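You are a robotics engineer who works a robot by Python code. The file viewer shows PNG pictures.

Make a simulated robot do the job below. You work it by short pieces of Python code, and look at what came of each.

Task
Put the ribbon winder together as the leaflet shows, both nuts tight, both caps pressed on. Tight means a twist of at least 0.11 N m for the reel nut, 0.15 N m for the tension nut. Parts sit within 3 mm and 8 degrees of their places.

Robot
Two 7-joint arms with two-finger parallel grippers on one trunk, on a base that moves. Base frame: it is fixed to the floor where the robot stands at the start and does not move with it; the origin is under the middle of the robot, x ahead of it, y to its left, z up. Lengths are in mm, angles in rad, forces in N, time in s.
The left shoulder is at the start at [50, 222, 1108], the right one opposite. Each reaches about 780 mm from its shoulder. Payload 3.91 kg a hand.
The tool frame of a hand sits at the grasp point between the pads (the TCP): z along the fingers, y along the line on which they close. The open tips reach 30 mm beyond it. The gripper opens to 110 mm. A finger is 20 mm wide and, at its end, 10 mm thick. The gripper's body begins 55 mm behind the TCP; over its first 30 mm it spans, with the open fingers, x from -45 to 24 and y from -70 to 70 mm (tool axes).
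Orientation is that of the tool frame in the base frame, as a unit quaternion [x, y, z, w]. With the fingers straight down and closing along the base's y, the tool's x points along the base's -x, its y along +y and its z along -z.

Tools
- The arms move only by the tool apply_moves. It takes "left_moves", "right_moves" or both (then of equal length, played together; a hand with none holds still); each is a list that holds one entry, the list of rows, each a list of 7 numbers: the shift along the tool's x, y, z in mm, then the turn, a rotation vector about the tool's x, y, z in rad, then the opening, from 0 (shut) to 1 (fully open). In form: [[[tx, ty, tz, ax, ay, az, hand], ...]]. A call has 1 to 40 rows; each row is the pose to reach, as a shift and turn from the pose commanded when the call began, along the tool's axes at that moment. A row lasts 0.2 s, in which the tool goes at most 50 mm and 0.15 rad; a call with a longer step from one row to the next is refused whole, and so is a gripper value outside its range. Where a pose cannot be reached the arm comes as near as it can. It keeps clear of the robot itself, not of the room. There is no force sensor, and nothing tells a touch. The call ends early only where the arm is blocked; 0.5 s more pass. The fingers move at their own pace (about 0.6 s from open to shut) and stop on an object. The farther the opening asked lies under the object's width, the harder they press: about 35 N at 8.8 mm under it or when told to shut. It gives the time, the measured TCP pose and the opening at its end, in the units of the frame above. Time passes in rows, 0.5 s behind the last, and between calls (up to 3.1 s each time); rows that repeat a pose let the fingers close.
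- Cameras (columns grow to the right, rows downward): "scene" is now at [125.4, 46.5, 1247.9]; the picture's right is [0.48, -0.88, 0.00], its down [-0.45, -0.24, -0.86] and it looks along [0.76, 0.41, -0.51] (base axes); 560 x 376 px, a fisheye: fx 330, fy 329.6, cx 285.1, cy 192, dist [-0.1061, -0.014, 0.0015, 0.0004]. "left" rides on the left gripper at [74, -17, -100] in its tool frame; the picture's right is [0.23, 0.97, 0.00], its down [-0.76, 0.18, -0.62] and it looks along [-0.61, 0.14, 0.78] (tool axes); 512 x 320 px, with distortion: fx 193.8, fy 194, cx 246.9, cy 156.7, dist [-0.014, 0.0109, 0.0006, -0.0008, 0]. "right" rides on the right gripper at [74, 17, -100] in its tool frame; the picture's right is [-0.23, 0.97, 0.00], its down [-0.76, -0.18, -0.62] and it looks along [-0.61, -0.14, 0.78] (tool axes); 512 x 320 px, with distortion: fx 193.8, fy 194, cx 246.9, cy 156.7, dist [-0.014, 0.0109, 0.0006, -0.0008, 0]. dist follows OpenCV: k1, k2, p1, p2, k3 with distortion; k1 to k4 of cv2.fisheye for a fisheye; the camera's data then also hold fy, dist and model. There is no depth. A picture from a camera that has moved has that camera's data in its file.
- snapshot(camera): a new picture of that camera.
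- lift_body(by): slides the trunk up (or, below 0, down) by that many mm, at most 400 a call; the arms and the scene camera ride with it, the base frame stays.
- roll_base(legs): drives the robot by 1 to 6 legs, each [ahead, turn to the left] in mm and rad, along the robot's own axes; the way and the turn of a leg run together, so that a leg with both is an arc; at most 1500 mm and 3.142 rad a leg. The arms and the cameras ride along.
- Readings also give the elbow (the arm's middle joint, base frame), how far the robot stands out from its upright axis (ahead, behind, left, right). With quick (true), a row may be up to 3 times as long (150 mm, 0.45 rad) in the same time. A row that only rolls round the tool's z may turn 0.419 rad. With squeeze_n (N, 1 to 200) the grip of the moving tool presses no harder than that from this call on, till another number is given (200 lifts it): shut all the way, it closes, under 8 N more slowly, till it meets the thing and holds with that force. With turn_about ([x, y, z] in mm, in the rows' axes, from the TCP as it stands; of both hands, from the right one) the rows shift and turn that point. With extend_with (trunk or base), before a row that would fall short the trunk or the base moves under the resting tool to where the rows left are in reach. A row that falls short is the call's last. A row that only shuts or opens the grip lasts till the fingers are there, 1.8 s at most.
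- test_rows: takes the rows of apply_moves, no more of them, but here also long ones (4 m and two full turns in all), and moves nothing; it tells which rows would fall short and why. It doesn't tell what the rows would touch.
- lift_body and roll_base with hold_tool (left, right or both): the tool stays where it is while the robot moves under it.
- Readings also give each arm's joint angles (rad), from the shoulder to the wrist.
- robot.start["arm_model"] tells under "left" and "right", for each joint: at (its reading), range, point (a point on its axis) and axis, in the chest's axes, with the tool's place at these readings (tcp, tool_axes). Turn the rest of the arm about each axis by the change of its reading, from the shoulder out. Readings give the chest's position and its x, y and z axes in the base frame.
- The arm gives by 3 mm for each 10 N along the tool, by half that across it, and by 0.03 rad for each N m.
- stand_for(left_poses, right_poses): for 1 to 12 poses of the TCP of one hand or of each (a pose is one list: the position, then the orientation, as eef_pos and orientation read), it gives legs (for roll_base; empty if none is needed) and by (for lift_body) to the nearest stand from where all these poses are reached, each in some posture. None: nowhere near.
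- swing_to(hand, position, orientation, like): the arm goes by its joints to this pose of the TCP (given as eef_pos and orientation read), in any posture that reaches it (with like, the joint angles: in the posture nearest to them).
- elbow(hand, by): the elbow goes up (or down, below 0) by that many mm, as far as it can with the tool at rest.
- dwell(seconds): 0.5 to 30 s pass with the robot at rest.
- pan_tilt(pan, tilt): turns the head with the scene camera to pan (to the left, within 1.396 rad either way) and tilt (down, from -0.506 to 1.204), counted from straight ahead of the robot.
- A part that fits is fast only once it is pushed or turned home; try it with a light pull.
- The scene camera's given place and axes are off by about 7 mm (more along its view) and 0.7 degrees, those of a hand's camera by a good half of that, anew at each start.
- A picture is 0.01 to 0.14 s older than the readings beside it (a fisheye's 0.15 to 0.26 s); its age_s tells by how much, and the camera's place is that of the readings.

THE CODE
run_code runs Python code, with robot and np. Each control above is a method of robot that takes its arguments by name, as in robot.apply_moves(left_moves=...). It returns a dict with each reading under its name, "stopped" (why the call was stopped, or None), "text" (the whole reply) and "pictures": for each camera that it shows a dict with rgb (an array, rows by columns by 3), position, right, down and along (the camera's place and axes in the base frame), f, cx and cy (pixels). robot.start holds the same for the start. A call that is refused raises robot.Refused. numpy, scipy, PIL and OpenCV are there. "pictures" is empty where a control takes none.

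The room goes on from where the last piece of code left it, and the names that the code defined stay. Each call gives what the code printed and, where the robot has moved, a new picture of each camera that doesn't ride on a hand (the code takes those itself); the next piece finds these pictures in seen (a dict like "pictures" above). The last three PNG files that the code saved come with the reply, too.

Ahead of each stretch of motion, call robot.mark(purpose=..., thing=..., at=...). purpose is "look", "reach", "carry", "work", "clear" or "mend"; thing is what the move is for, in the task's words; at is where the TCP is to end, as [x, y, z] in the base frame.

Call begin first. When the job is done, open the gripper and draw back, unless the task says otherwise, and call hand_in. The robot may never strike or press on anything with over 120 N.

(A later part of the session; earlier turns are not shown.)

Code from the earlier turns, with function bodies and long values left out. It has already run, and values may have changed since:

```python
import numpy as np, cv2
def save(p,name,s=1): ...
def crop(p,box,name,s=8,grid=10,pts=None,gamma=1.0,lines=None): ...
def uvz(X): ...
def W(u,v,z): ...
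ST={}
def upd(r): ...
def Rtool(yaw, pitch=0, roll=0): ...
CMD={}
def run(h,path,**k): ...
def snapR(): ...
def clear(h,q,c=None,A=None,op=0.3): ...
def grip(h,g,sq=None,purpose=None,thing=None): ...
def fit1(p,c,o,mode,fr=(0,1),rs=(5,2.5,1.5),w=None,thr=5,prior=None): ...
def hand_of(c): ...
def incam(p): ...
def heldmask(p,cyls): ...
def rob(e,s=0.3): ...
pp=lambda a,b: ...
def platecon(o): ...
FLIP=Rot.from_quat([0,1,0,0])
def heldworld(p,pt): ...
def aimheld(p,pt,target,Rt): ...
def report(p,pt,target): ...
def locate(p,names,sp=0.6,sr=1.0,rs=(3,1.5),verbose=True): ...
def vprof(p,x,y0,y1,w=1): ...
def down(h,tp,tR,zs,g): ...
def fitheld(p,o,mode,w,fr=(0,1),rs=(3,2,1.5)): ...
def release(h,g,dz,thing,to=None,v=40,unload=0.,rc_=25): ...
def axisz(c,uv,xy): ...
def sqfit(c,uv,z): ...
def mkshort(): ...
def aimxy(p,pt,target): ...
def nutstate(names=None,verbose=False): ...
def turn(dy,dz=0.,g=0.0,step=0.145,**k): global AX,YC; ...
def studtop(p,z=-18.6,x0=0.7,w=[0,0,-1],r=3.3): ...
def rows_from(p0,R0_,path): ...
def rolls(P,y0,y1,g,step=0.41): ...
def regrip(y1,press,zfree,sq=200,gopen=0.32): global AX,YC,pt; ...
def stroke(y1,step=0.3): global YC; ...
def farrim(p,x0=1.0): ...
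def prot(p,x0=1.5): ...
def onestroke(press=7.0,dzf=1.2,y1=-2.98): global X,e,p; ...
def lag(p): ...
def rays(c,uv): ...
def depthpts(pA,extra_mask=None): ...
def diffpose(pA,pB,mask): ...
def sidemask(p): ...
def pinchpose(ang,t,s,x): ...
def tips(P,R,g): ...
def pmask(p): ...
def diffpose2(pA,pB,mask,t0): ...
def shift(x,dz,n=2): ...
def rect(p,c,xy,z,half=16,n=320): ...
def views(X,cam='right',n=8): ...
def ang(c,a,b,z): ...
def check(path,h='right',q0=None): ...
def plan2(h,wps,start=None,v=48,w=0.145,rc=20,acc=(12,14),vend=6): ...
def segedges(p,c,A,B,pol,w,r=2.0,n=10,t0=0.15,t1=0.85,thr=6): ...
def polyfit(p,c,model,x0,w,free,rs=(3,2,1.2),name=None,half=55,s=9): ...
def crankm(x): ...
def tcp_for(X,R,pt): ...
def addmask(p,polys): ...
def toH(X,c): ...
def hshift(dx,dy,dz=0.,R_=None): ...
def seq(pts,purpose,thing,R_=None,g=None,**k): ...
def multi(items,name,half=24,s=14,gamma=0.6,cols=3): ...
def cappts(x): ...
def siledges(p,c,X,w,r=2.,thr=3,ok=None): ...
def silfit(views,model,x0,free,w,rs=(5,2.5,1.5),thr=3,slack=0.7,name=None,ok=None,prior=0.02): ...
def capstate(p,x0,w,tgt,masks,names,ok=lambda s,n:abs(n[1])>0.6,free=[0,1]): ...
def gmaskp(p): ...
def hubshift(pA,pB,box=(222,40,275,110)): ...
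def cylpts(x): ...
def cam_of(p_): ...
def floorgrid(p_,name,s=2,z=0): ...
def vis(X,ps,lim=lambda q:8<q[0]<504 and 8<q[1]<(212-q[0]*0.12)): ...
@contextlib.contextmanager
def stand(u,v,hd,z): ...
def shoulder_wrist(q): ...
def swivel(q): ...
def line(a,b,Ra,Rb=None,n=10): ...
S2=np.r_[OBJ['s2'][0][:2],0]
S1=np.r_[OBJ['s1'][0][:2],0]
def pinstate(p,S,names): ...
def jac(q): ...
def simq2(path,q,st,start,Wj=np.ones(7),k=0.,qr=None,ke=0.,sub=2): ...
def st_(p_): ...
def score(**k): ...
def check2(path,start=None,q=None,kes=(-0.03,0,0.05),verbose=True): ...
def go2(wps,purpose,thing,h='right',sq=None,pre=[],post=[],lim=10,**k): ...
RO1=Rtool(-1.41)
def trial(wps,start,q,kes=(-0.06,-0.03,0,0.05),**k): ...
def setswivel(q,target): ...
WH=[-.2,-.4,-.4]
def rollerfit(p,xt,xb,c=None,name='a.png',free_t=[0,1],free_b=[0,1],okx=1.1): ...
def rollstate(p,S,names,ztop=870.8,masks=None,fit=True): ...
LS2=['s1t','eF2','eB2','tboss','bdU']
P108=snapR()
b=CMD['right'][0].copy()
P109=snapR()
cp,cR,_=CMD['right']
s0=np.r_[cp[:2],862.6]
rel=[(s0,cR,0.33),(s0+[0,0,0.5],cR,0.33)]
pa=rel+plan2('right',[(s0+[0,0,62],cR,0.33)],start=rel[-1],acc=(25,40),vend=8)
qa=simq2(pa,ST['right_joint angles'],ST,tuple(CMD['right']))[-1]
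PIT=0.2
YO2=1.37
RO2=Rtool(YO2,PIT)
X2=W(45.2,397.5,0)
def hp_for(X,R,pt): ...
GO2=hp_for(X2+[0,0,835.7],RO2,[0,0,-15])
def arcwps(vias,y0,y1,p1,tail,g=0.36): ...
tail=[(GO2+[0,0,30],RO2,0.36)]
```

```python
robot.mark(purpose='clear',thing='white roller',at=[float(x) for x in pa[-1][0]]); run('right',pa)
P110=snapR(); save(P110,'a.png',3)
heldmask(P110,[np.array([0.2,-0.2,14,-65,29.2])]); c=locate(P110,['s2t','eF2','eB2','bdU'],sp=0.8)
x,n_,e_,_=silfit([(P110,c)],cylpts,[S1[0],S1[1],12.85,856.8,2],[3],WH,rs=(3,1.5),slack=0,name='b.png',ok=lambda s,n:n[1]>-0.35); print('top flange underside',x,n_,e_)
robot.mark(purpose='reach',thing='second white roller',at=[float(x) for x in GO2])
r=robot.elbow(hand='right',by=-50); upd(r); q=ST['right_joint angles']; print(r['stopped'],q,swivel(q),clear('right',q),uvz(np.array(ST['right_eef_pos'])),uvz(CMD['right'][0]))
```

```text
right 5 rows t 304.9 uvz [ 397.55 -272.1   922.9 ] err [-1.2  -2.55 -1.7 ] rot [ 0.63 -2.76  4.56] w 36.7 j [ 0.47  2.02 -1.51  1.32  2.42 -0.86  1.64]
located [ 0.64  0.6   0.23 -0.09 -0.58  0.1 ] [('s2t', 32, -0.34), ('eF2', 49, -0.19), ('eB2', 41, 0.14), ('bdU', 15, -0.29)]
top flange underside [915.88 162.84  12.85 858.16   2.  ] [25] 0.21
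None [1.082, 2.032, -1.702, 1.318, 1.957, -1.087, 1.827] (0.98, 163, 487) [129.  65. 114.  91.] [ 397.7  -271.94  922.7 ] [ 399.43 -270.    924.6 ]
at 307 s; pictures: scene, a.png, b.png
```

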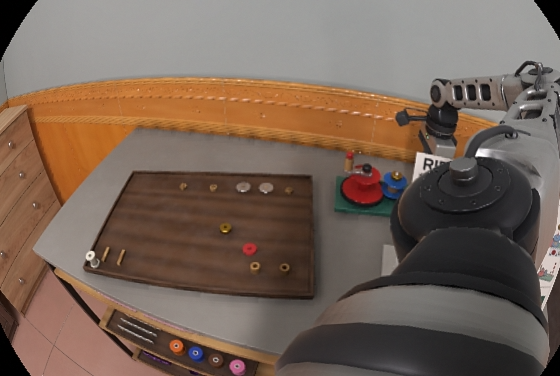

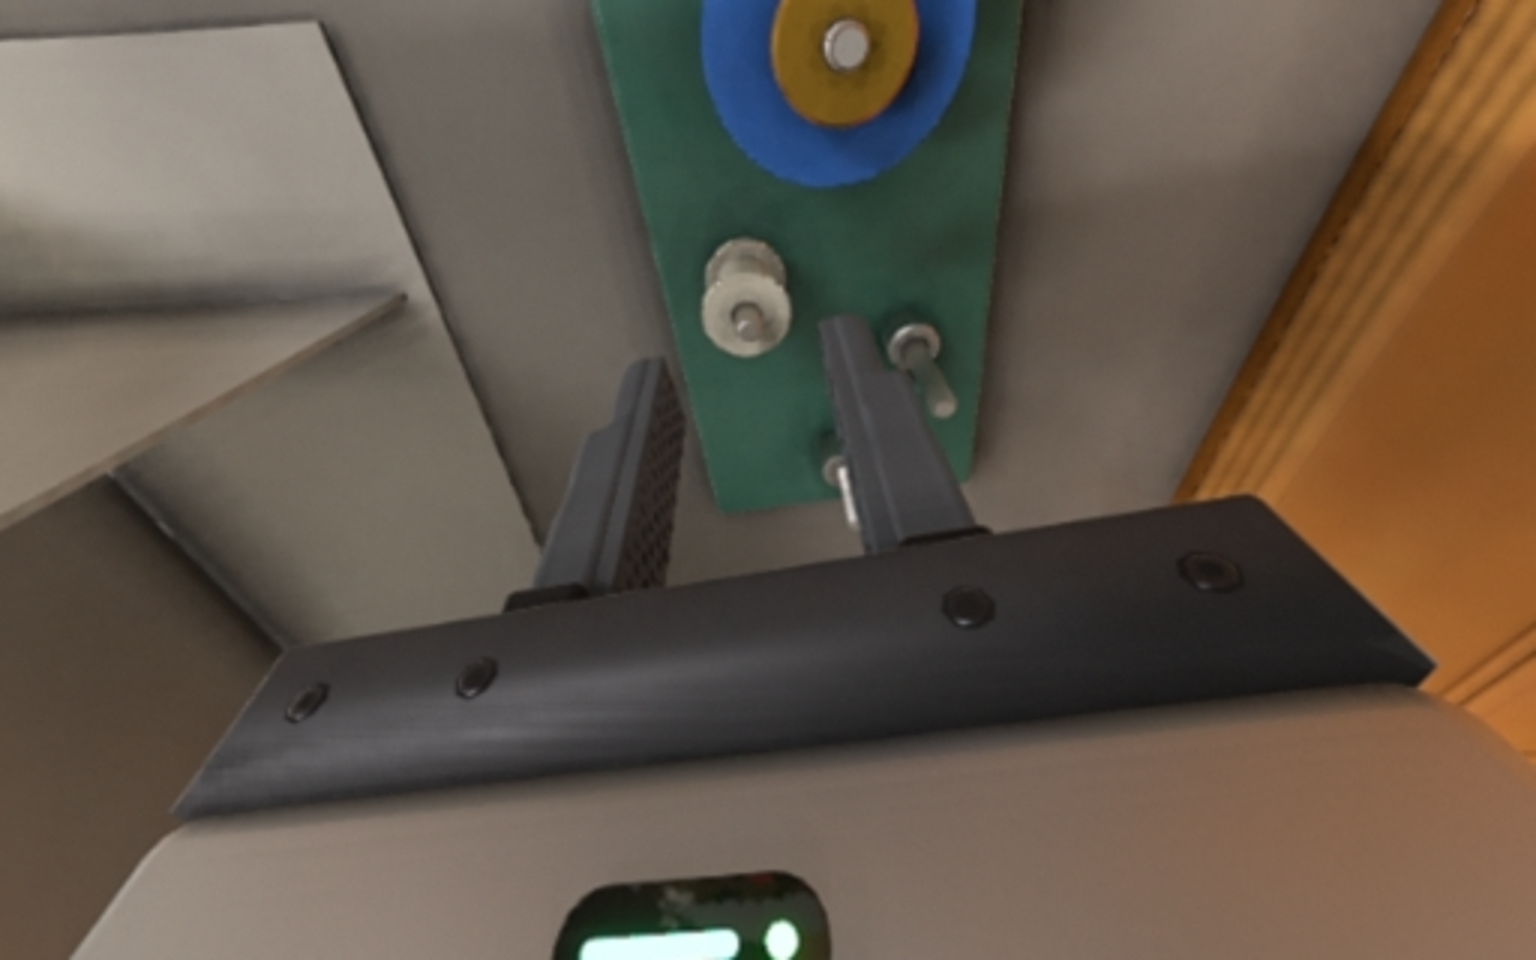

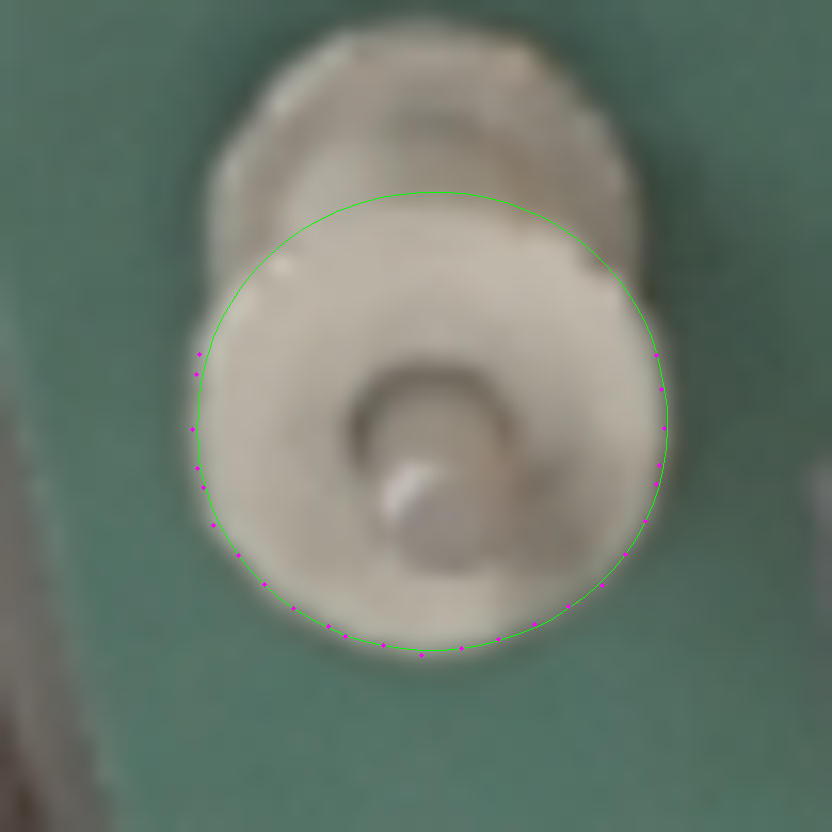

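```python
vias=[(425,-215,975),(440,-70,978),(400,90,975),(298,225,960),(172,328,930),(58,383,900)]
OFFT=np.array([0.5,1.2,0.5])
tail=[(GO2+OFFT+[0,0,32],RO2,0.36),(GO2+OFFT,RO2,0.36)]
wps=arcwps(vias,-1.41,YO2,PIT,tail)
print(trial(wps,tuple(CMD['right']),ST['right_joint angles'],rc=50)[0])
go2(wps,'reach','second white roller',acc=(25,8),vend=5,rc=50,lim=30)
P111=snapR(); save(P111,'a.png',3)
```

```text
|   38 sw 1.88 j1 1.21 j2 0.20 e0 |   37 sw 1.86 j1 1.21 j2 0.21 e0 |   36 sw 1.83 j1 1.22 j2 0.21 e0 |   35 sw 1.79 j1 1.24 j2 0.21 e0
right 24 rows t 311.8 uvz [ 44.76 395.17 851.  ] err [-0.52 -0.59  0.1 ] rot [-0.01 -2.    0.57] w 39.7 j [ 1.21  0.21 -1.33  0.69  1.15 -1.22  0.36]
   predicted clearance [ 35.  45. 122.  96.] now [222. 263. 524. 480.] (1.84, 80, 565)
at 312 s; pictures: scene, a.png
```

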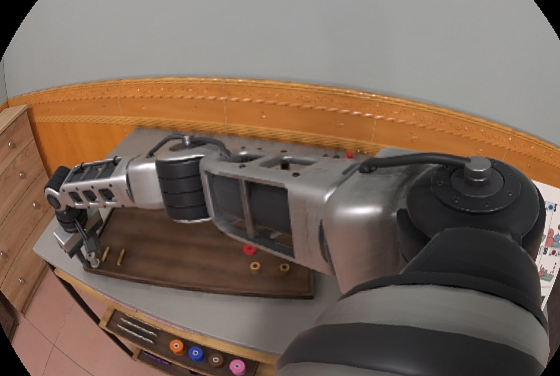

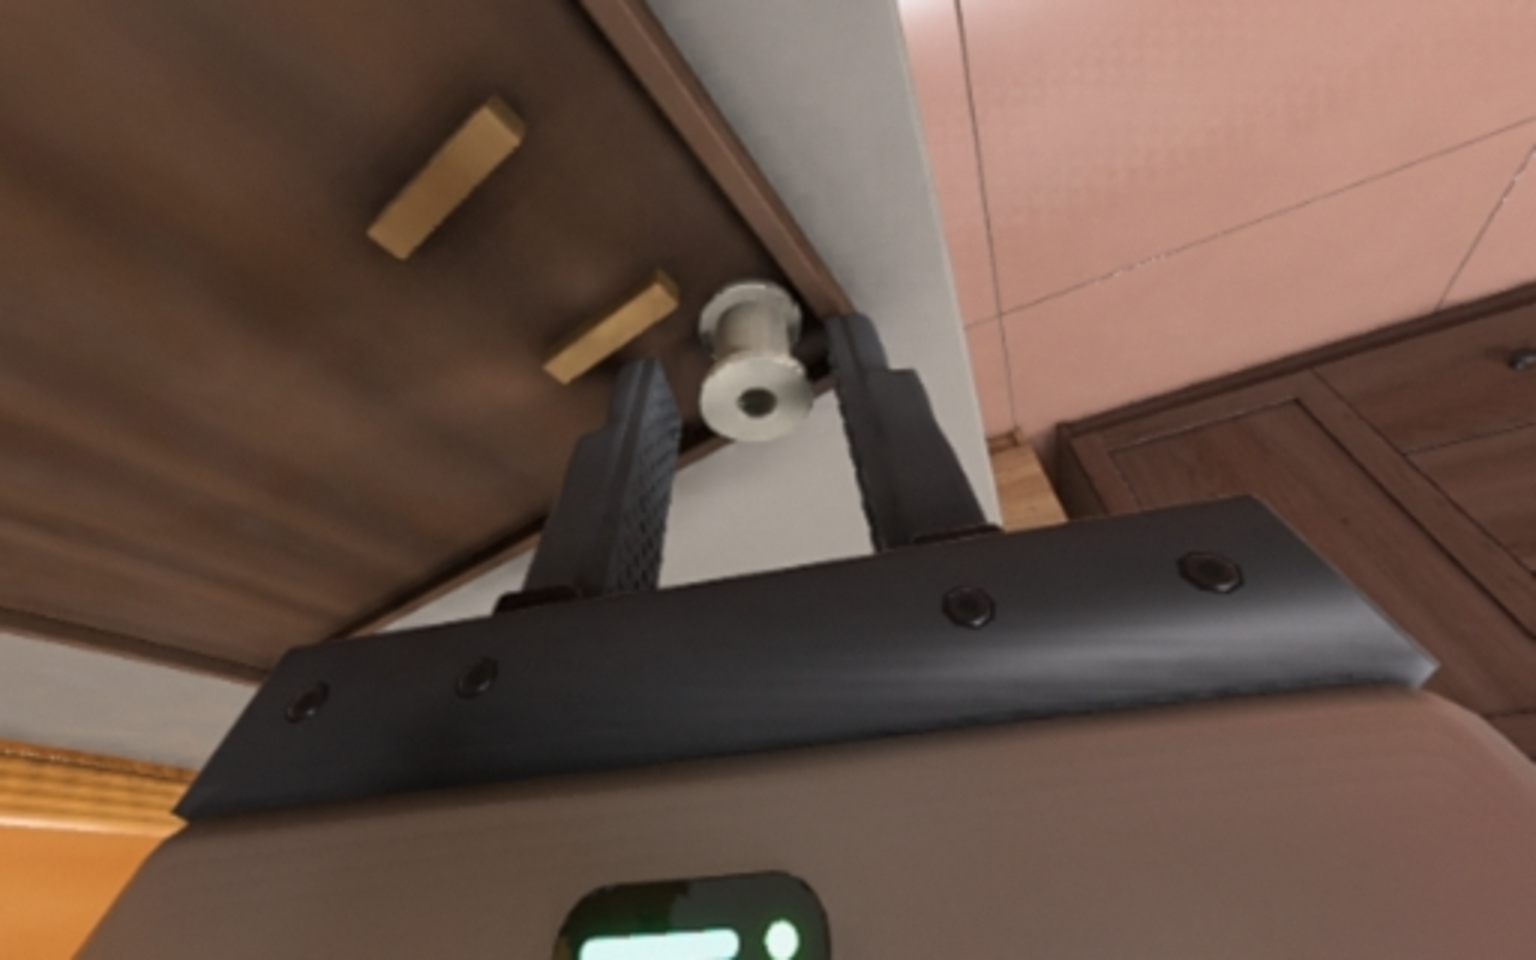

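```python
ML=(Rtool(0)*FLIP.inv()).inv()*(Rtool(0,PIT)*FLIP.inv())
def incamL(p):
    c=dict(incam(p))
    for k in ('position','right','down','along'): c[k]=ML.apply(np.array(c[k]))
    return c
zt=836.3-851.0
xt3,xb3=rollerfit(P111,[3,1,12.85,zt-2,2],[3,1,12.85,zt-29.2,2],c=incamL(P111),free_t=[0,1,2],free_b=[0,1])
o,E,m=fit1(P111,incamL(P111),np.r_[xt3[:2],4.4,zt,0],'top',fr=(0,1,2),w=[.33,.33,.33],rs=(2,1),thr=3); print(o)
```

```text
top [  3.05   1.14  12.06 -16.7    2.  ] [18] 0.13 | bottom [  3.19   2.29  12.85 -43.9    2.  ] [17] 0.39
[  2.58   1.94   4.4  -14.7    0.  ]
at 312 s; pictures: a.png, c.png
```

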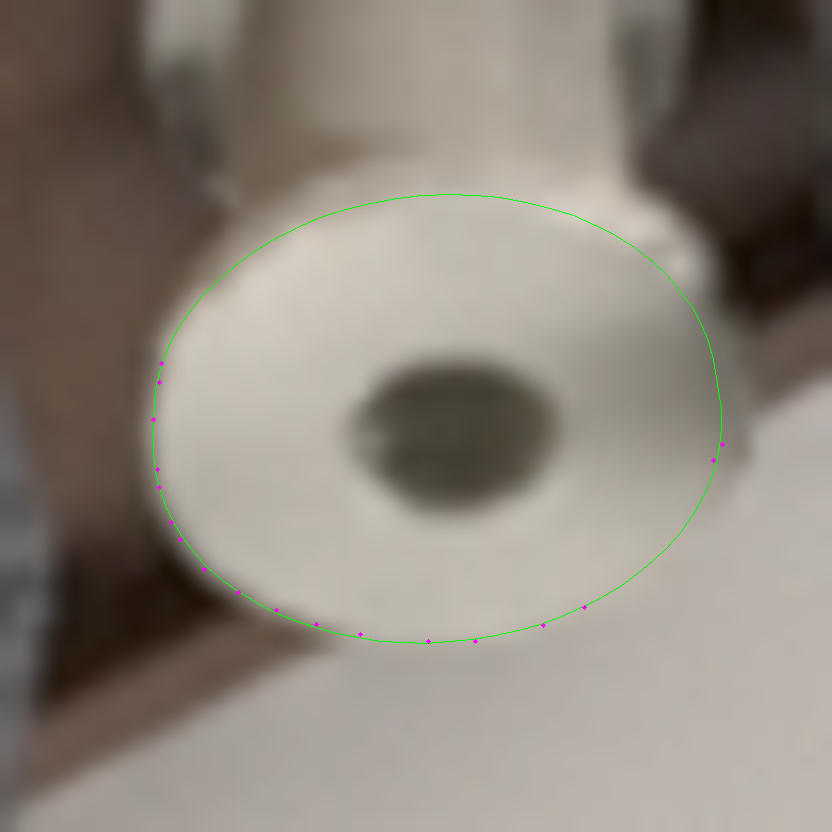

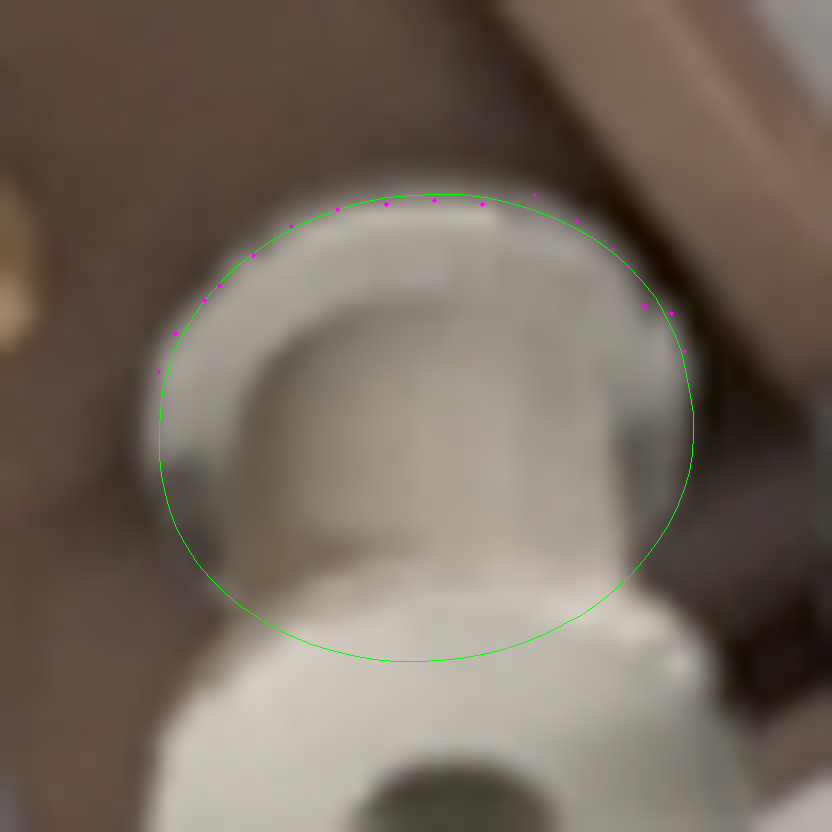

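```python
b=CMD['right'][0]+hshift(0,2.1,0,Rtool(YO2))
seq([b],'reach','second white roller')
P112=snapR()
def holefit(p,o,c):
    o2,E,m=fit1(p,c,o,'top',fr=(0,1),w=[.33,.33,.33],rs=(3,1.5,1),thr=3); print('hole',o2,len(E[0]),round(m,2)); return o2
o=holefit(P112,np.r_[2.6,0,4.4,zt,0],incamL(P112))
if abs(o[1]+0.2)<0.6:
    grip('right',0.0,200,'reach','second white roller')
    P113=snapR(); o2=holefit(P113,o,incamL(P113))
    xt4,xb4=rollerfit(P113,[o[0],0,12.85,zt-2,2],[3.2,0,12.85,zt-29.2,2],c=incamL(P113),okx=0.6)
```

```text
right 1 rows t 312.3 uvz [ 42.66 395.49 850.6 ] err [-0.53 -0.7  -0.3 ] rot [-0.01 -2.    0.57] w 39.7 j [ 1.21  0.21 -1.33  0.7   1.15 -1.22  0.36]
hole [  2.88   0.75   4.4  -14.7    0.  ] 52 0.2
at 312 s; pictures: scene
```

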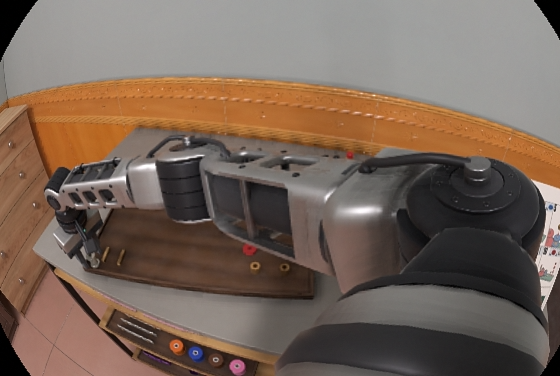

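```python
b=CMD['right'][0]+hshift(0,0.9,0,Rtool(YO2))
robot.mark(purpose='reach',thing='second white roller',at=[float(x) for x in b])
run('right',[(b,RO2,0.36),(b,RO2,0.28),(b,RO2,0.0)],squeeze_n=200)
P113=snapR(); o2=holefit(P113,o,incamL(P113))
xt4,xb4=rollerfit(P113,[o[0],0,12.85,zt-2,2],[3.2,0,12.85,zt-29.2,2],c=incamL(P113),okx=0.6)
```

```text
right 3 rows t 313.3 uvz [ 43.15 395.03 850.4 ] err [ 0.97 -0.92 -0.5 ] rot [-0.01 -2.    0.57] w 23.2 j [ 1.21  0.21 -1.33  0.69  1.15 -1.22  0.36]
hole [  2.85   0.04   4.4  -14.7    0.  ] 52 0.2
top [  3.1    0.37  12.85 -16.7    2.  ] [14] 0.31 | bottom [  3.5    0.03  12.85 -43.9    2.  ] [13] 0.4
at 313 s; pictures: scene, a.png, c.png
```

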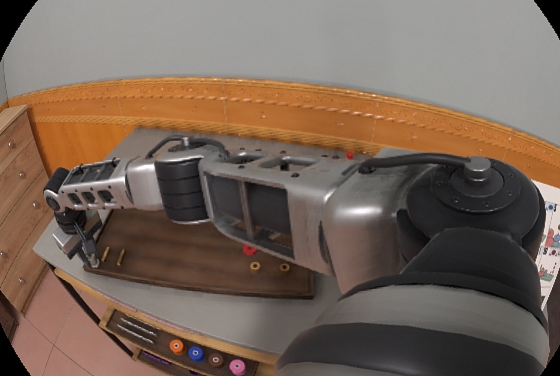

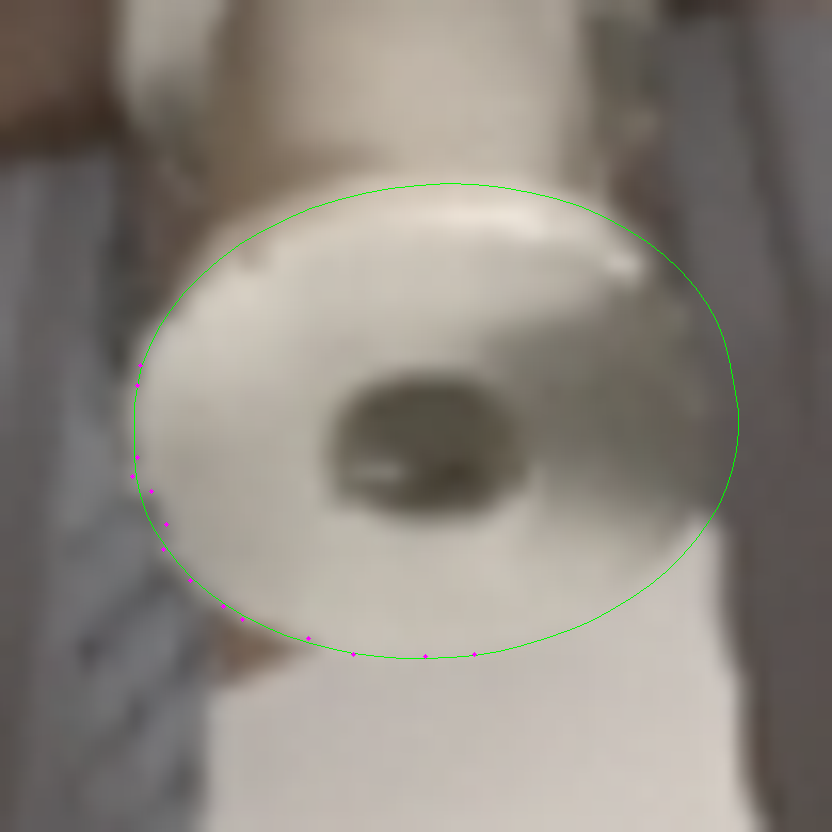

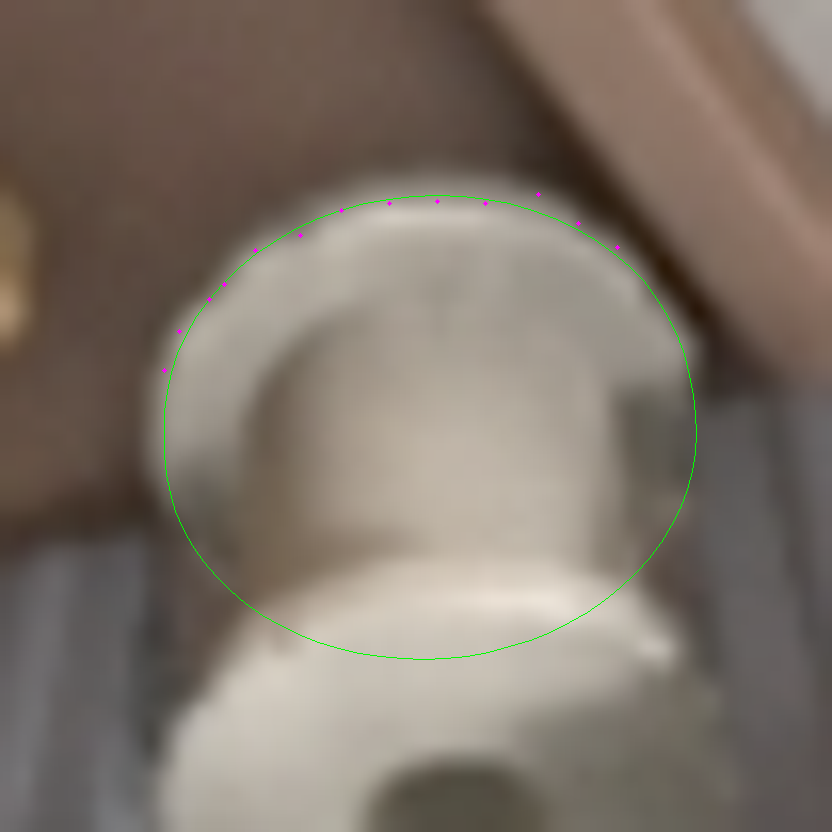

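```python
ptl=np.array([3.2,0.1,-43.9]); YS2=-0.35; RS2=Rtool(YS2,PIT)
def tcpL(X,yaw,pt): return np.array(X)-(Rtool(yaw)*FLIP.inv()).apply(pt)
OFFS=np.array([0.6,1.2,0.3]); Pq=tcpL(S2+[0,0,876],YS2,ptl)+OFFS; cp=CMD['right'][0]
vias=[(172,328,945),(298,225,975),(405,90,990),(455,-70,995),(462,-220,985)]
ys=[1.1,0.8,0.45,0.1,-0.22]
wps=[(cp+[0,0,45],RO2,0)]+[(W(*v_),Rtool(y_,PIT),0) for v_,y_ in zip(vias,ys)]+[(Pq+[0,0,35],RS2,0),(Pq,RS2,0)]
s_,ends,path=trial(wps,tuple(CMD['right']),ST['right_joint angles'],rc=40,acc=(12,8)); print(s_,len(path))
Qe=simq2(line(Pq,Pq-[0,0,46],RS2,n=4),ends[2],ST,(Pq,RS2,0)); print(clear('right',Qe[-1]),swivel(Qe[-1]),Qe[-1].round(2))
for x in path[:4]+path[-6:]: print(uvz(x[0]).round(),end=' ')
```

```text
|   32 sw 0.95 j1 1.11 j2 1.96 e0 |   35 sw 0.97 j1 1.13 j2 1.97 e0 |   37 sw 0.99 j1 1.16 j2 1.97 e0 |   41 sw 1.02 j1 1.20 j2 1.97 e0 25
[ 90.  40. 137. 104.] (0.86, 134, 522) [ 1.21  1.88 -1.96  1.09  1.92 -0.84  0.71]
[ 42. 396. 861.] [ 44. 396. 883.] [ 64. 385. 904.] [100. 366. 918.] [ 461. -218.  982.] [ 459. -255.  972.] [ 457. -284.  961.] [ 455. -299.  944.] [ 455. -299.  929.] [ 455. -299.  920.]
at 313 s; pictures: none, as the robot has not moved
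```

```python
go2(wps,'carry','second white roller',acc=(12,8),vend=5,rc=40,lim=25)
P114=snapR(); save(P114,'b.png',3)
def toL(X,c): return ML.apply(toH(X,c))
def maskL(p,cyls):
    heldmask(p,[np.r_[ML.inv().apply([x[0],x[1],z])[:2],x[2]+2,ML.inv().apply([x[0],x[1],z])[2]+4,8] for x in cyls for z in np.linspace(x[3],x[3]-x[4],4)])
def rollstateL(p,names,fit=True):
    if fit: holefit(p,o2,incamL(p)); rollerfit(p,xt4,xb4,c=incamL(p),okx=0.6)
    maskL(p,[np.array([3.2,0,13,-14.7,29.2])]); c=locate(p,names,sp=0.8); hp,hR=hand_of(c)
    print(uvz(hp),'cmd-act',p['cmd'][0]-hp,'pin top (level frame)',toL(S2+[0,0,870.8],c),'roller bottom %.1f'%(hp[2]-43.9),'rot',(hR*p['cmd'][1].inv()).as_rotvec()*1000); return hp,c
LS3=['s2t','eF2','eB2','tboss']
hp,c=rollstateL(P114,LS3)
```

```text
right 25 rows t 318.8 uvz [ 453.96 -300.89  920.2 ] err [-0.98 -1.88  0.  ] rot [-0.05 -2.52 -1.33] w 23.2 j [ 1.21  1.97 -1.8   1.15  1.81 -0.98  0.74]
   predicted clearance [ 35.  45. 141. 100.] now [109.  62. 141. 104.] (1.01, 142, 513)
hole [  2.75  -0.06   4.4  -14.7    0.  ] 52 0.08
top [  2.95   0.24  12.85 -16.7    2.  ] [17] 0.3 | bottom [  2.28  -0.09  12.85 -43.9    2.  ] [13] 0.09
located [-0.88  0.26 -0.32  0.19  0.04 -0.23] [('s2t', 42, -0.1), ('eF2', 16, -0.07), ('eB2', 30, 0.1), ('tboss', 25, -0.05)]
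[ 453.91 -301.39  920.19] cmd-act [0.89 2.36 0.01] pin top (level frame) [  3.37   1.28 -49.39] roller bottom 876.3 rot [-0.01 -0.92 -2.4 ]
at 319 s; pictures: scene, b.png, a.png, c.png
```

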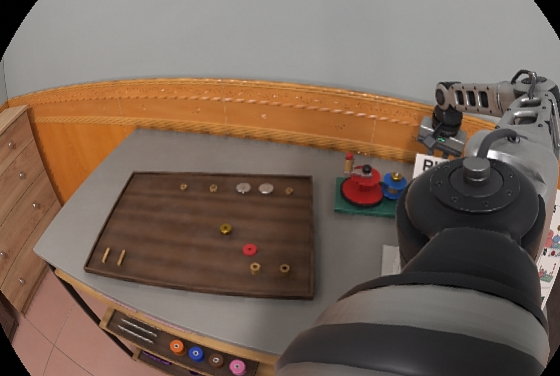

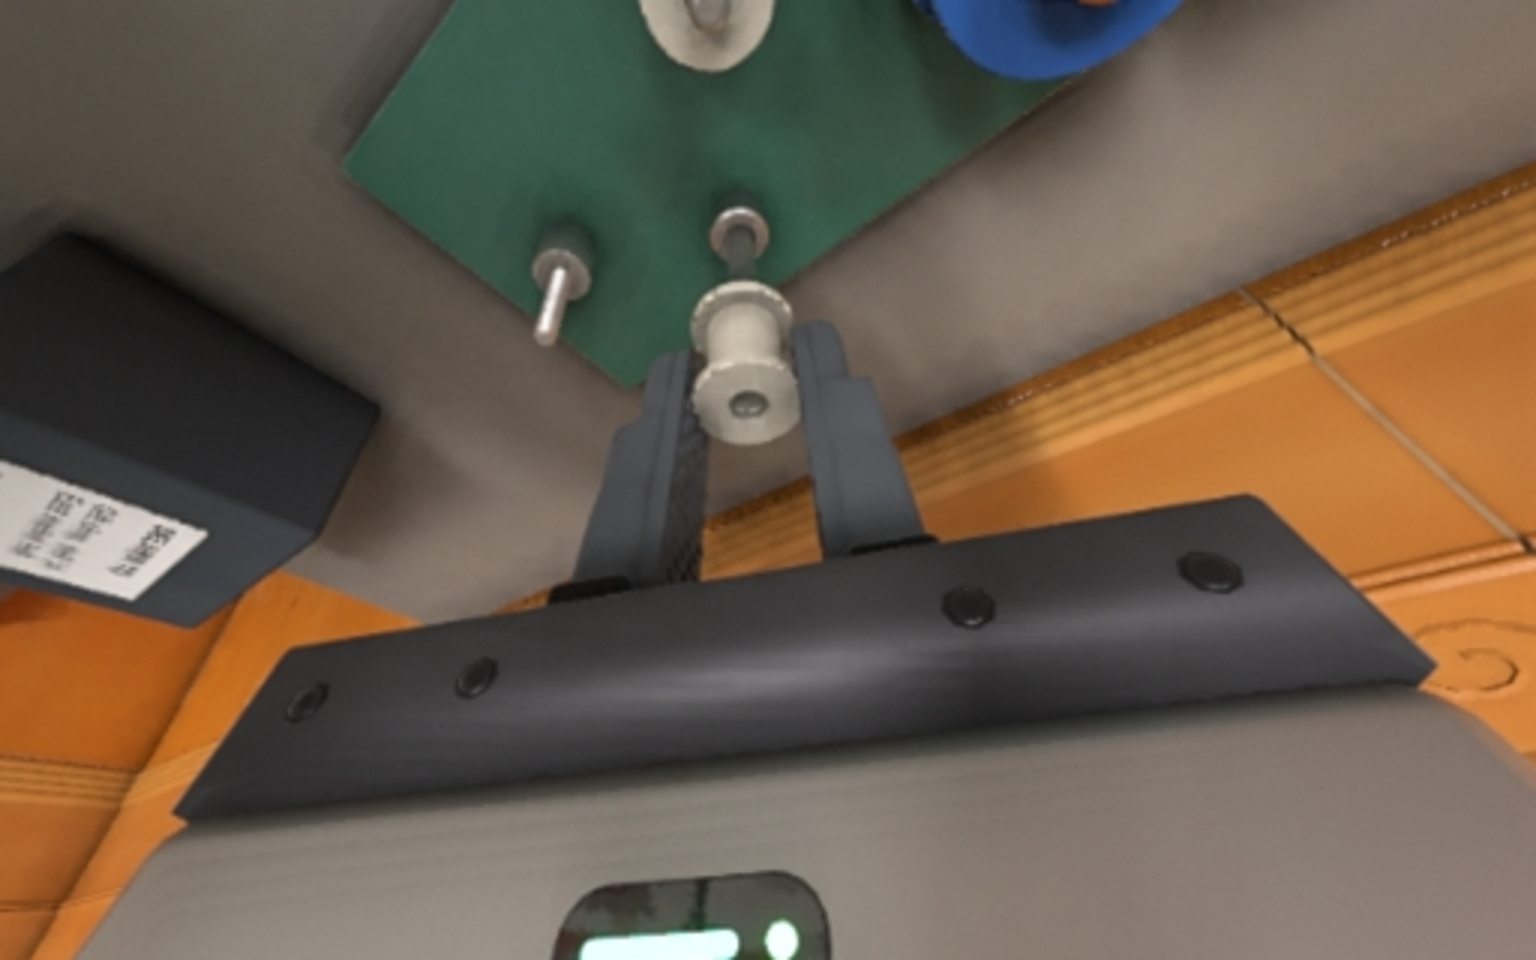

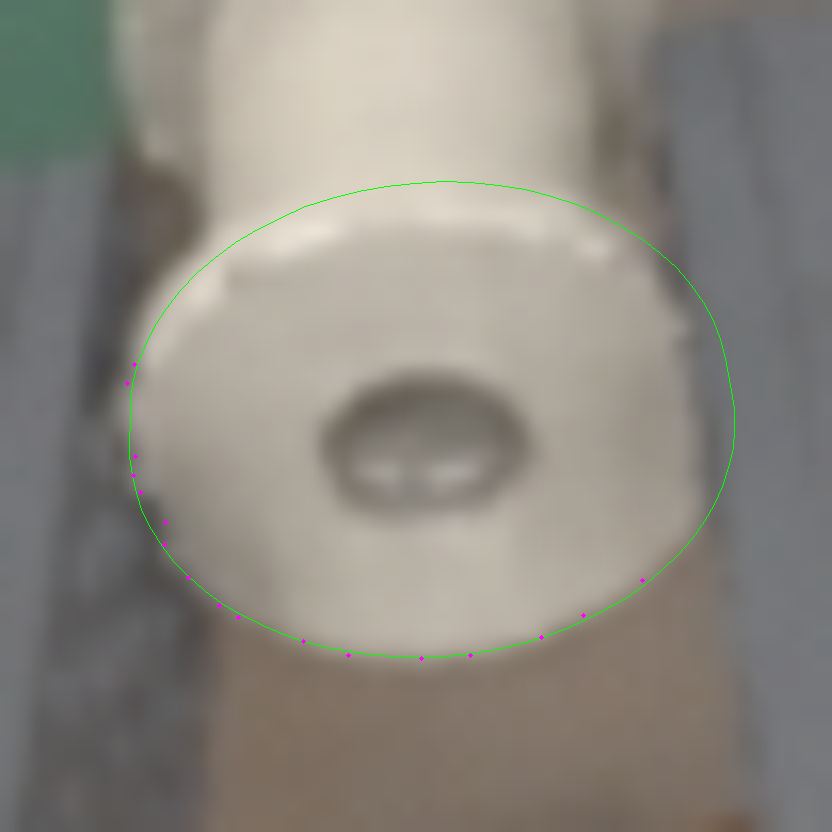

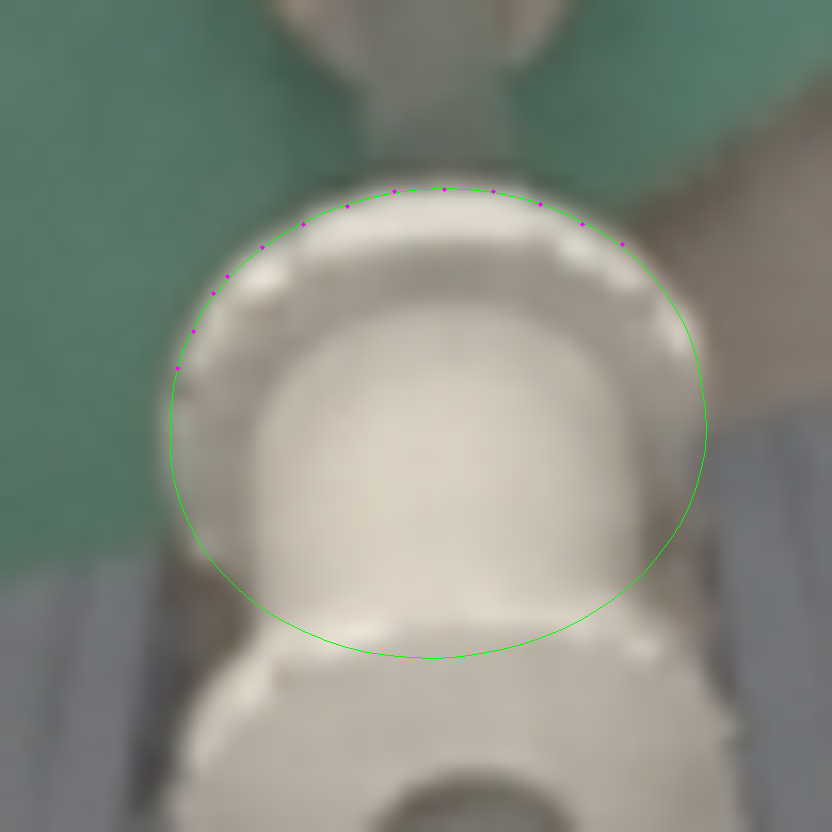

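```python
b=CMD['right'][0]+hshift(0.3,1.0,0,Rtool(YS2))
seq([b-[0,0,1],b-[0,0,3.8]],'carry','second white roller')
P115=snapR(); hp,c=rollstateL(P115,LS3,fit=False)
```

```text
right 2 rows t 319.5 uvz [ 455.39 -301.33  916.8 ] err [ 0.16 -2.86  0.4 ] rot [-0.05 -2.52 -1.33] w 23.2 j [ 1.21  1.96 -1.81  1.14  1.81 -0.97  0.74]
located [-1.25  0.28 -0.4   0.27  0.09 -0.43] [('s2t', 37, -0.05), ('eF2', 16, -0.07), ('eB2', 28, 0.13), ('tboss', 26, -0.2)]
[ 454.79 -300.52  915.97] cmd-act [0.65 2.26 0.43] pin top (level frame) [  2.88   0.2  -45.17] roller bottom 872.1 rot [-0.61 -0.12 -2.64]
at 320 s; pictures: scene
```

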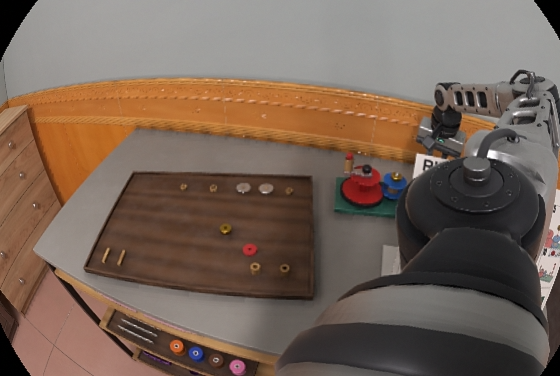

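```python
b=CMD['right'][0].copy()
seq([b-[0,0,2.5],b-[0,0,6]],'carry','second white roller')
P116=snapR(); hp,c=rollstateL(P116,LS3)
if P116['cmd'][0][2]-hp[2]>-0.7:
    b=CMD['right'][0].copy()
    go2([(b-[0,0,hp[2]-44.5-830+1.5],RS2,0)],'carry','second white roller',acc=(8,5),vend=4)
    P117=snapR(); hp,c=rollstateL(P117,['eF2','eB2','tboss'],fit=False); save(P117,'b.png',3)
```

```text
right 2 rows t 320.2 uvz [ 454.8  -301.57  910.8 ] err [-0.34 -3.26  0.4 ] rot [-0.05 -2.52 -1.33] w 23.2 j [ 1.22  1.95 -1.84  1.14  1.82 -0.95  0.74]
hole [  2.75  -0.08   4.4  -14.7    0.  ] 52 0.08
top [  2.89   0.21  12.85 -16.7    2.  ] [17] 0.32 | bottom [  2.31  -0.12  12.85 -43.9    2.  ] [13] 0.08
located [-1.45 -0.24 -0.26  0.11  0.13 -0.26] [('s2t', 29, -0.04), ('eF2', 17, -0.01), ('eB2', 25, 0.12), ('tboss', 24, -0.11)]
[ 453.76 -300.98  909.55] cmd-act [1.5  3.   0.85] pin top (level frame) [  3.69   0.94 -38.75] roller bottom 865.7 rot [ 0.28 -0.15 -2.74]
right 4 rows t 321.3 uvz [ 456.29 -299.72  874.3 ] err [ 0.56 -1.06  0.45] rot [-2.04 -2.46 -1.53] w 23.2 j [ 1.25  1.88 -2.    1.08  1.9  -0.84  0.72]
   predicted clearance [ 88.  39. 137. 105.] now [ 89.  40. 137. 105.] (0.88, 133, 523)
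located [-1.24 -0.74 -0.19  0.3  -0.01 -0.36] [('eF2', 20, -0.06), ('eB2', 19, 0.19), ('tboss', 24, -0.2)]
[ 454.93 -299.85  874.09] cmd-act [ 0.71  1.58 -0.24] pin top (level frame) [ 2.97 -0.5  -3.3 ] roller bottom 830.2 rot [-0.77 -2.98 -3.63]
at 321 s; pictures: scene, a.png, c.png, b.png
```

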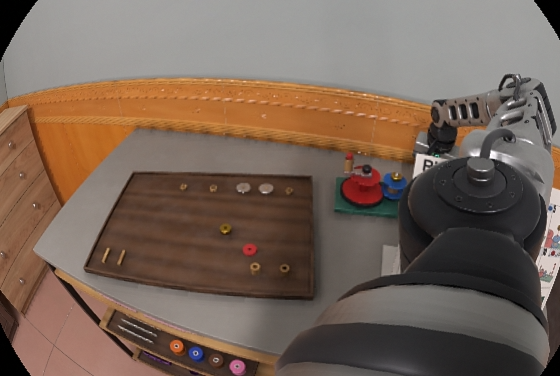

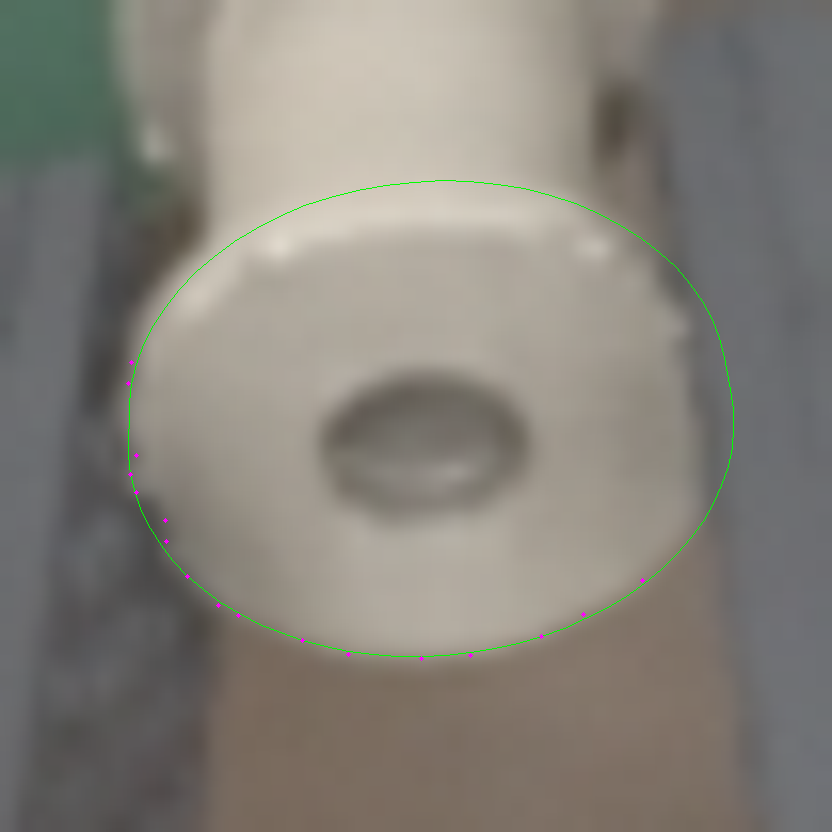

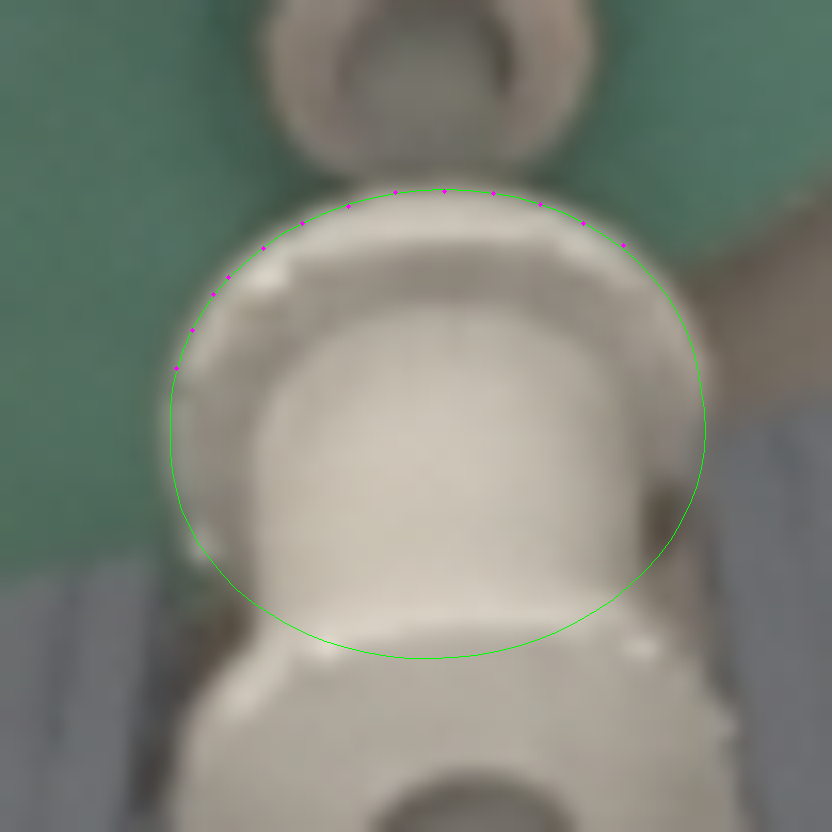

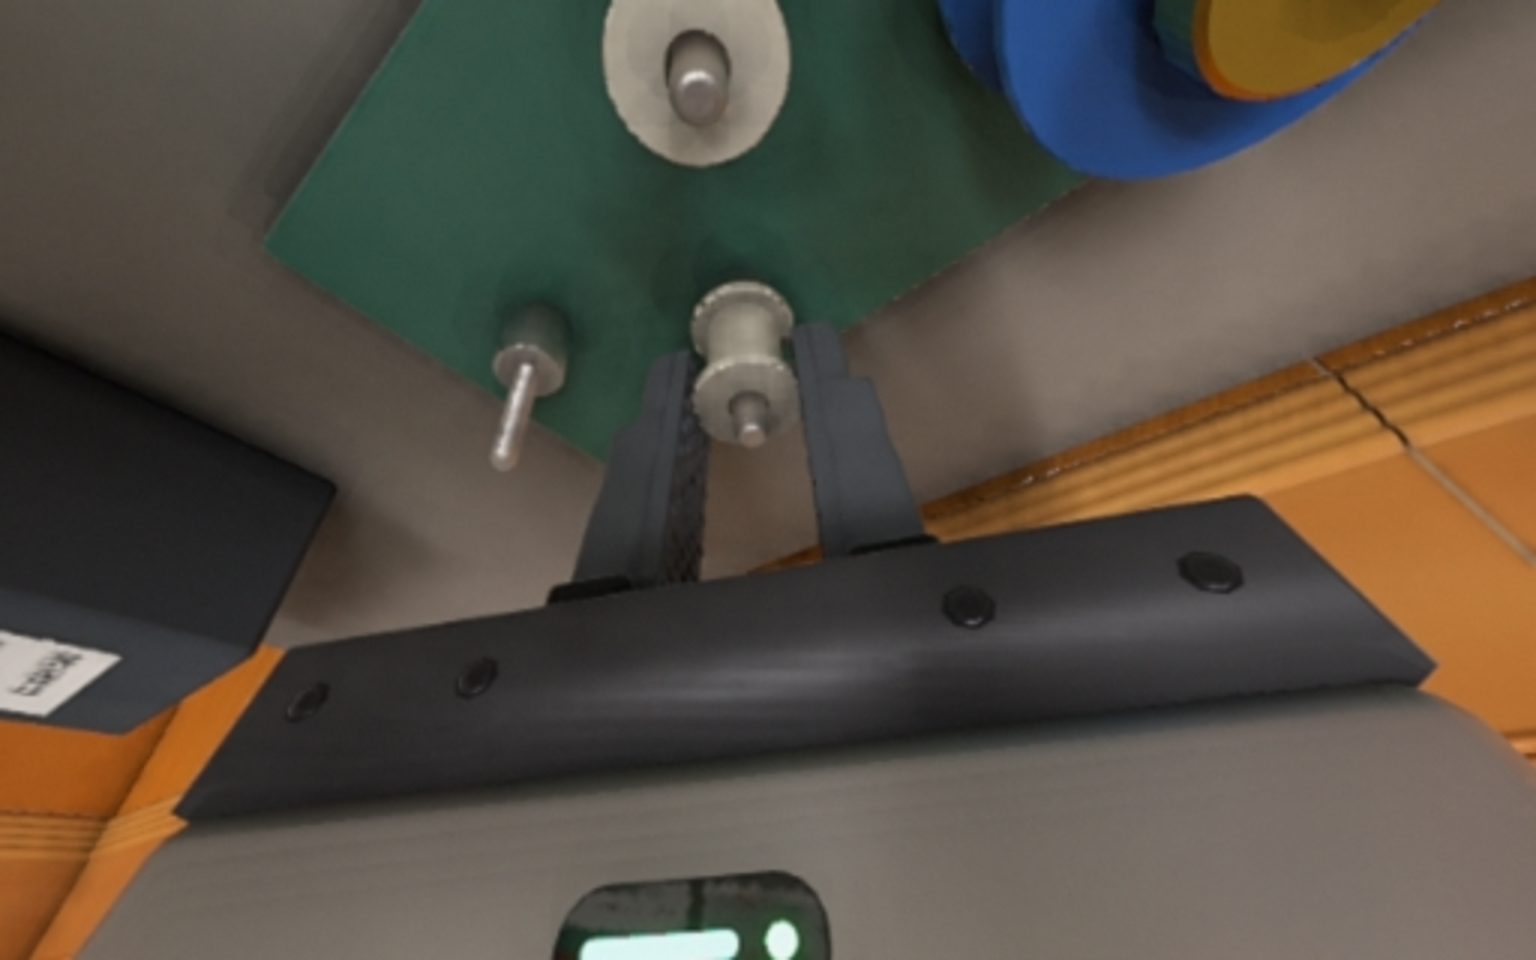

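```python
cp,cR,_=CMD['right']; s0=cp+[0,0,0.5]
rel=[(s0,cR,0.33),(s0+[0,0,0.5],cR,0.33)]
pa=rel+plan2('right',[(s0+[0,0,50],Rtool(YS2,0.12),0.33)],start=rel[-1],acc=(25,40),vend=8)
qa=simq2(pa,ST['right_joint angles'],ST,tuple(CMD['right']))[-1]; print(qa.round(2),swivel(qa))
RT=Rtool(-0.35); TD1=W(375.1,91.2,0); TD2=W(364.8,144.7,0); STUD=W(434.1,-353.9,0)
def out_wps(T_,z,vias,g): return [(W(*v_),RT,g) for v_ in vias]+[(T_+[0,0,z+40],RT,g),(T_+[0,0,z],RT,g)]
def back_wps(T_,z,vias,zs): return [(T_+[0,0,z+40],RT,0)]+[(W(*v_),RT,0) for v_ in vias]+[(STUD+[0,0,zs+55],RT,0),(STUD+[0,0,zs],RT,0)]
for vias in ([(460,-200,975),(445,-60,980),(400,65,940)],[(470,-200,990),(460,-60,995),(400,75,985)]):
    s_,e1,p1=trial(out_wps(TD1,843,vias,0.4),pa[-1],qa,kes=(-0.04,0,0.05),rc=40); print('td1',s_)
    s_,e2,p2=trial(back_wps(TD1,843,vias[::-1],858),p1[-1],e1[1],kes=(-0.04,0,0.05),rc=40); print(' back',s_,clear('right',e2[1]),e2[1].round(2))
    s_,e3,p3=trial([(STUD+[0,0,915],RT,0.4)]+out_wps(TD2,843,vias,0.4),p2[-1],e2[1],kes=(-0.04,0,0.05),rc=40); print('td2',s_)
    s_,e4,p4=trial(back_wps(TD2,843,vias[::-1],864),p3[-1],e3[1],kes=(-0.04,0,0.05),rc=40); print(' back',s_,clear('right',e4[1]))
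```

```text
[ 1.24  1.93 -1.8   1.05  1.89 -1.08  0.65] (1.04, 129, 527)
td1  |   27 sw 1.43 j1 1.09 j2 1.11 e0 |   27 sw 1.43 j1 1.09 j2 1.11 e0 |   28 sw 1.43 j1 1.09 j2 1.11 e0
 back  |   25 sw 0.78 j1 1.52 j2 1.85 e0 |   26 sw 0.77 j1 1.51 j2 1.84 e0 |   26 sw 0.75 j1 1.49 j2 1.84 e0 [ 66.  26. 150.  98.] [ 1.51  1.84 -2.34  0.78  2.25 -1.04  0.32]
td2  |   35 sw 1.57 j1 1.12 j2 0.91 e0 |   35 sw 1.57 j1 1.12 j2 0.91 e0 |   35 sw 1.57 j1 1.12 j2 0.91 e0
 back  |   31 sw 0.73 j1 1.42 j2 1.84 e0 |   32 sw 0.73 j1 1.41 j2 1.84 e0 |   32 sw 0.72 j1 1.40 j2 1.84 e0 [ 72.  32. 151.  99.]
td1  |   24 sw 1.47 j1 1.05 j2 1.11 e0 |   24 sw 1.46 j1 1.05 j2 1.11 e0 |   25 sw 1.46 j1 1.06 j2 1.11 e0
 back  |   25 sw 0.76 j1 1.50 j2 1.84 e0 |   25 sw 0.76 j1 1.50 j2 1.84 e0 |   25 sw 0.75 j1 1.49 j2 1.84 e0 [ 66.  26. 150.  98.] [ 1.5   1.84 -2.34  0.78  2.26 -1.04  0.32]
td2  |   35 sw 1.63 j1 1.09 j2 0.91 e0 |   35 sw 1.62 j1 1.09 j2 0.91 e0 |   35 sw 1.62 j1 1.09 j2 0.91 e0
 back  |   32 sw 0.72 j1 1.40 j2 1.84 e0 |   32 sw 0.71 j1 1.40 j2 1.84 e0 |   32 sw 0.71 j1 1.39 j2 1.84 e0 [ 72.  32. 151.  99.]
at 321 s; pictures: none, as the robot has not moved
```

```python
robot.mark(purpose='clear',thing='second white roller',at=[float(x) for x in pa[-1][0]]); run('right',pa)
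P118=snapR(); VI=[(460,-200,975),(445,-60,980),(400,65,940)]; OFFT=np.array([0.6,1.2,0.3])
go2(out_wps(TD1+OFFT,843.5,VI,0.4),'reach','tension disc',acc=(25,8),vend=5,rc=40,lim=20)
P119=snapR(); save(P118,'a.png',3); save(P119,'b.png',3)
c=locate(P119,['td1','td2'],sp=1.0); hp,hR=hand_of(c); print(uvz(hp),'cmd-act',CMD['right'][0]-hp,toH(TD1+[0,0,818.6],c))
```

```text
right 5 rows t 323.1 uvz [ 455.47 -300.72  924.7 ] err [ 0.06 -2.26  0.35] rot [ 5.47 -0.26  1.23] w 36.6 j [ 1.23  1.93 -1.79  1.05  1.89 -1.07  0.65]
right 14 rows t 326.3 uvz [375.13  91.52 843.  ] err [-0.66 -0.89 -0.8 ] rot [-2.06 -1.94 -5.04] w 43.2 j [ 1.07  1.11 -1.35  0.9   1.54 -1.25  1.37]
   predicted clearance [ 28.  38. 160. 112.] now [ 25.  35. 271. 248.] (1.45, 109, 545)
located [-0.47 -1.56 -0.96  0.    0.04 -0.13] [('td1', 52, -0.07), ('td2', 52, -0.0)]
[374.91  90.05 842.68] cmd-act [0.45 2.36 1.12] [ -0.24   1.18 -24.07]
at 326 s; pictures: scene, a.png, b.png
```

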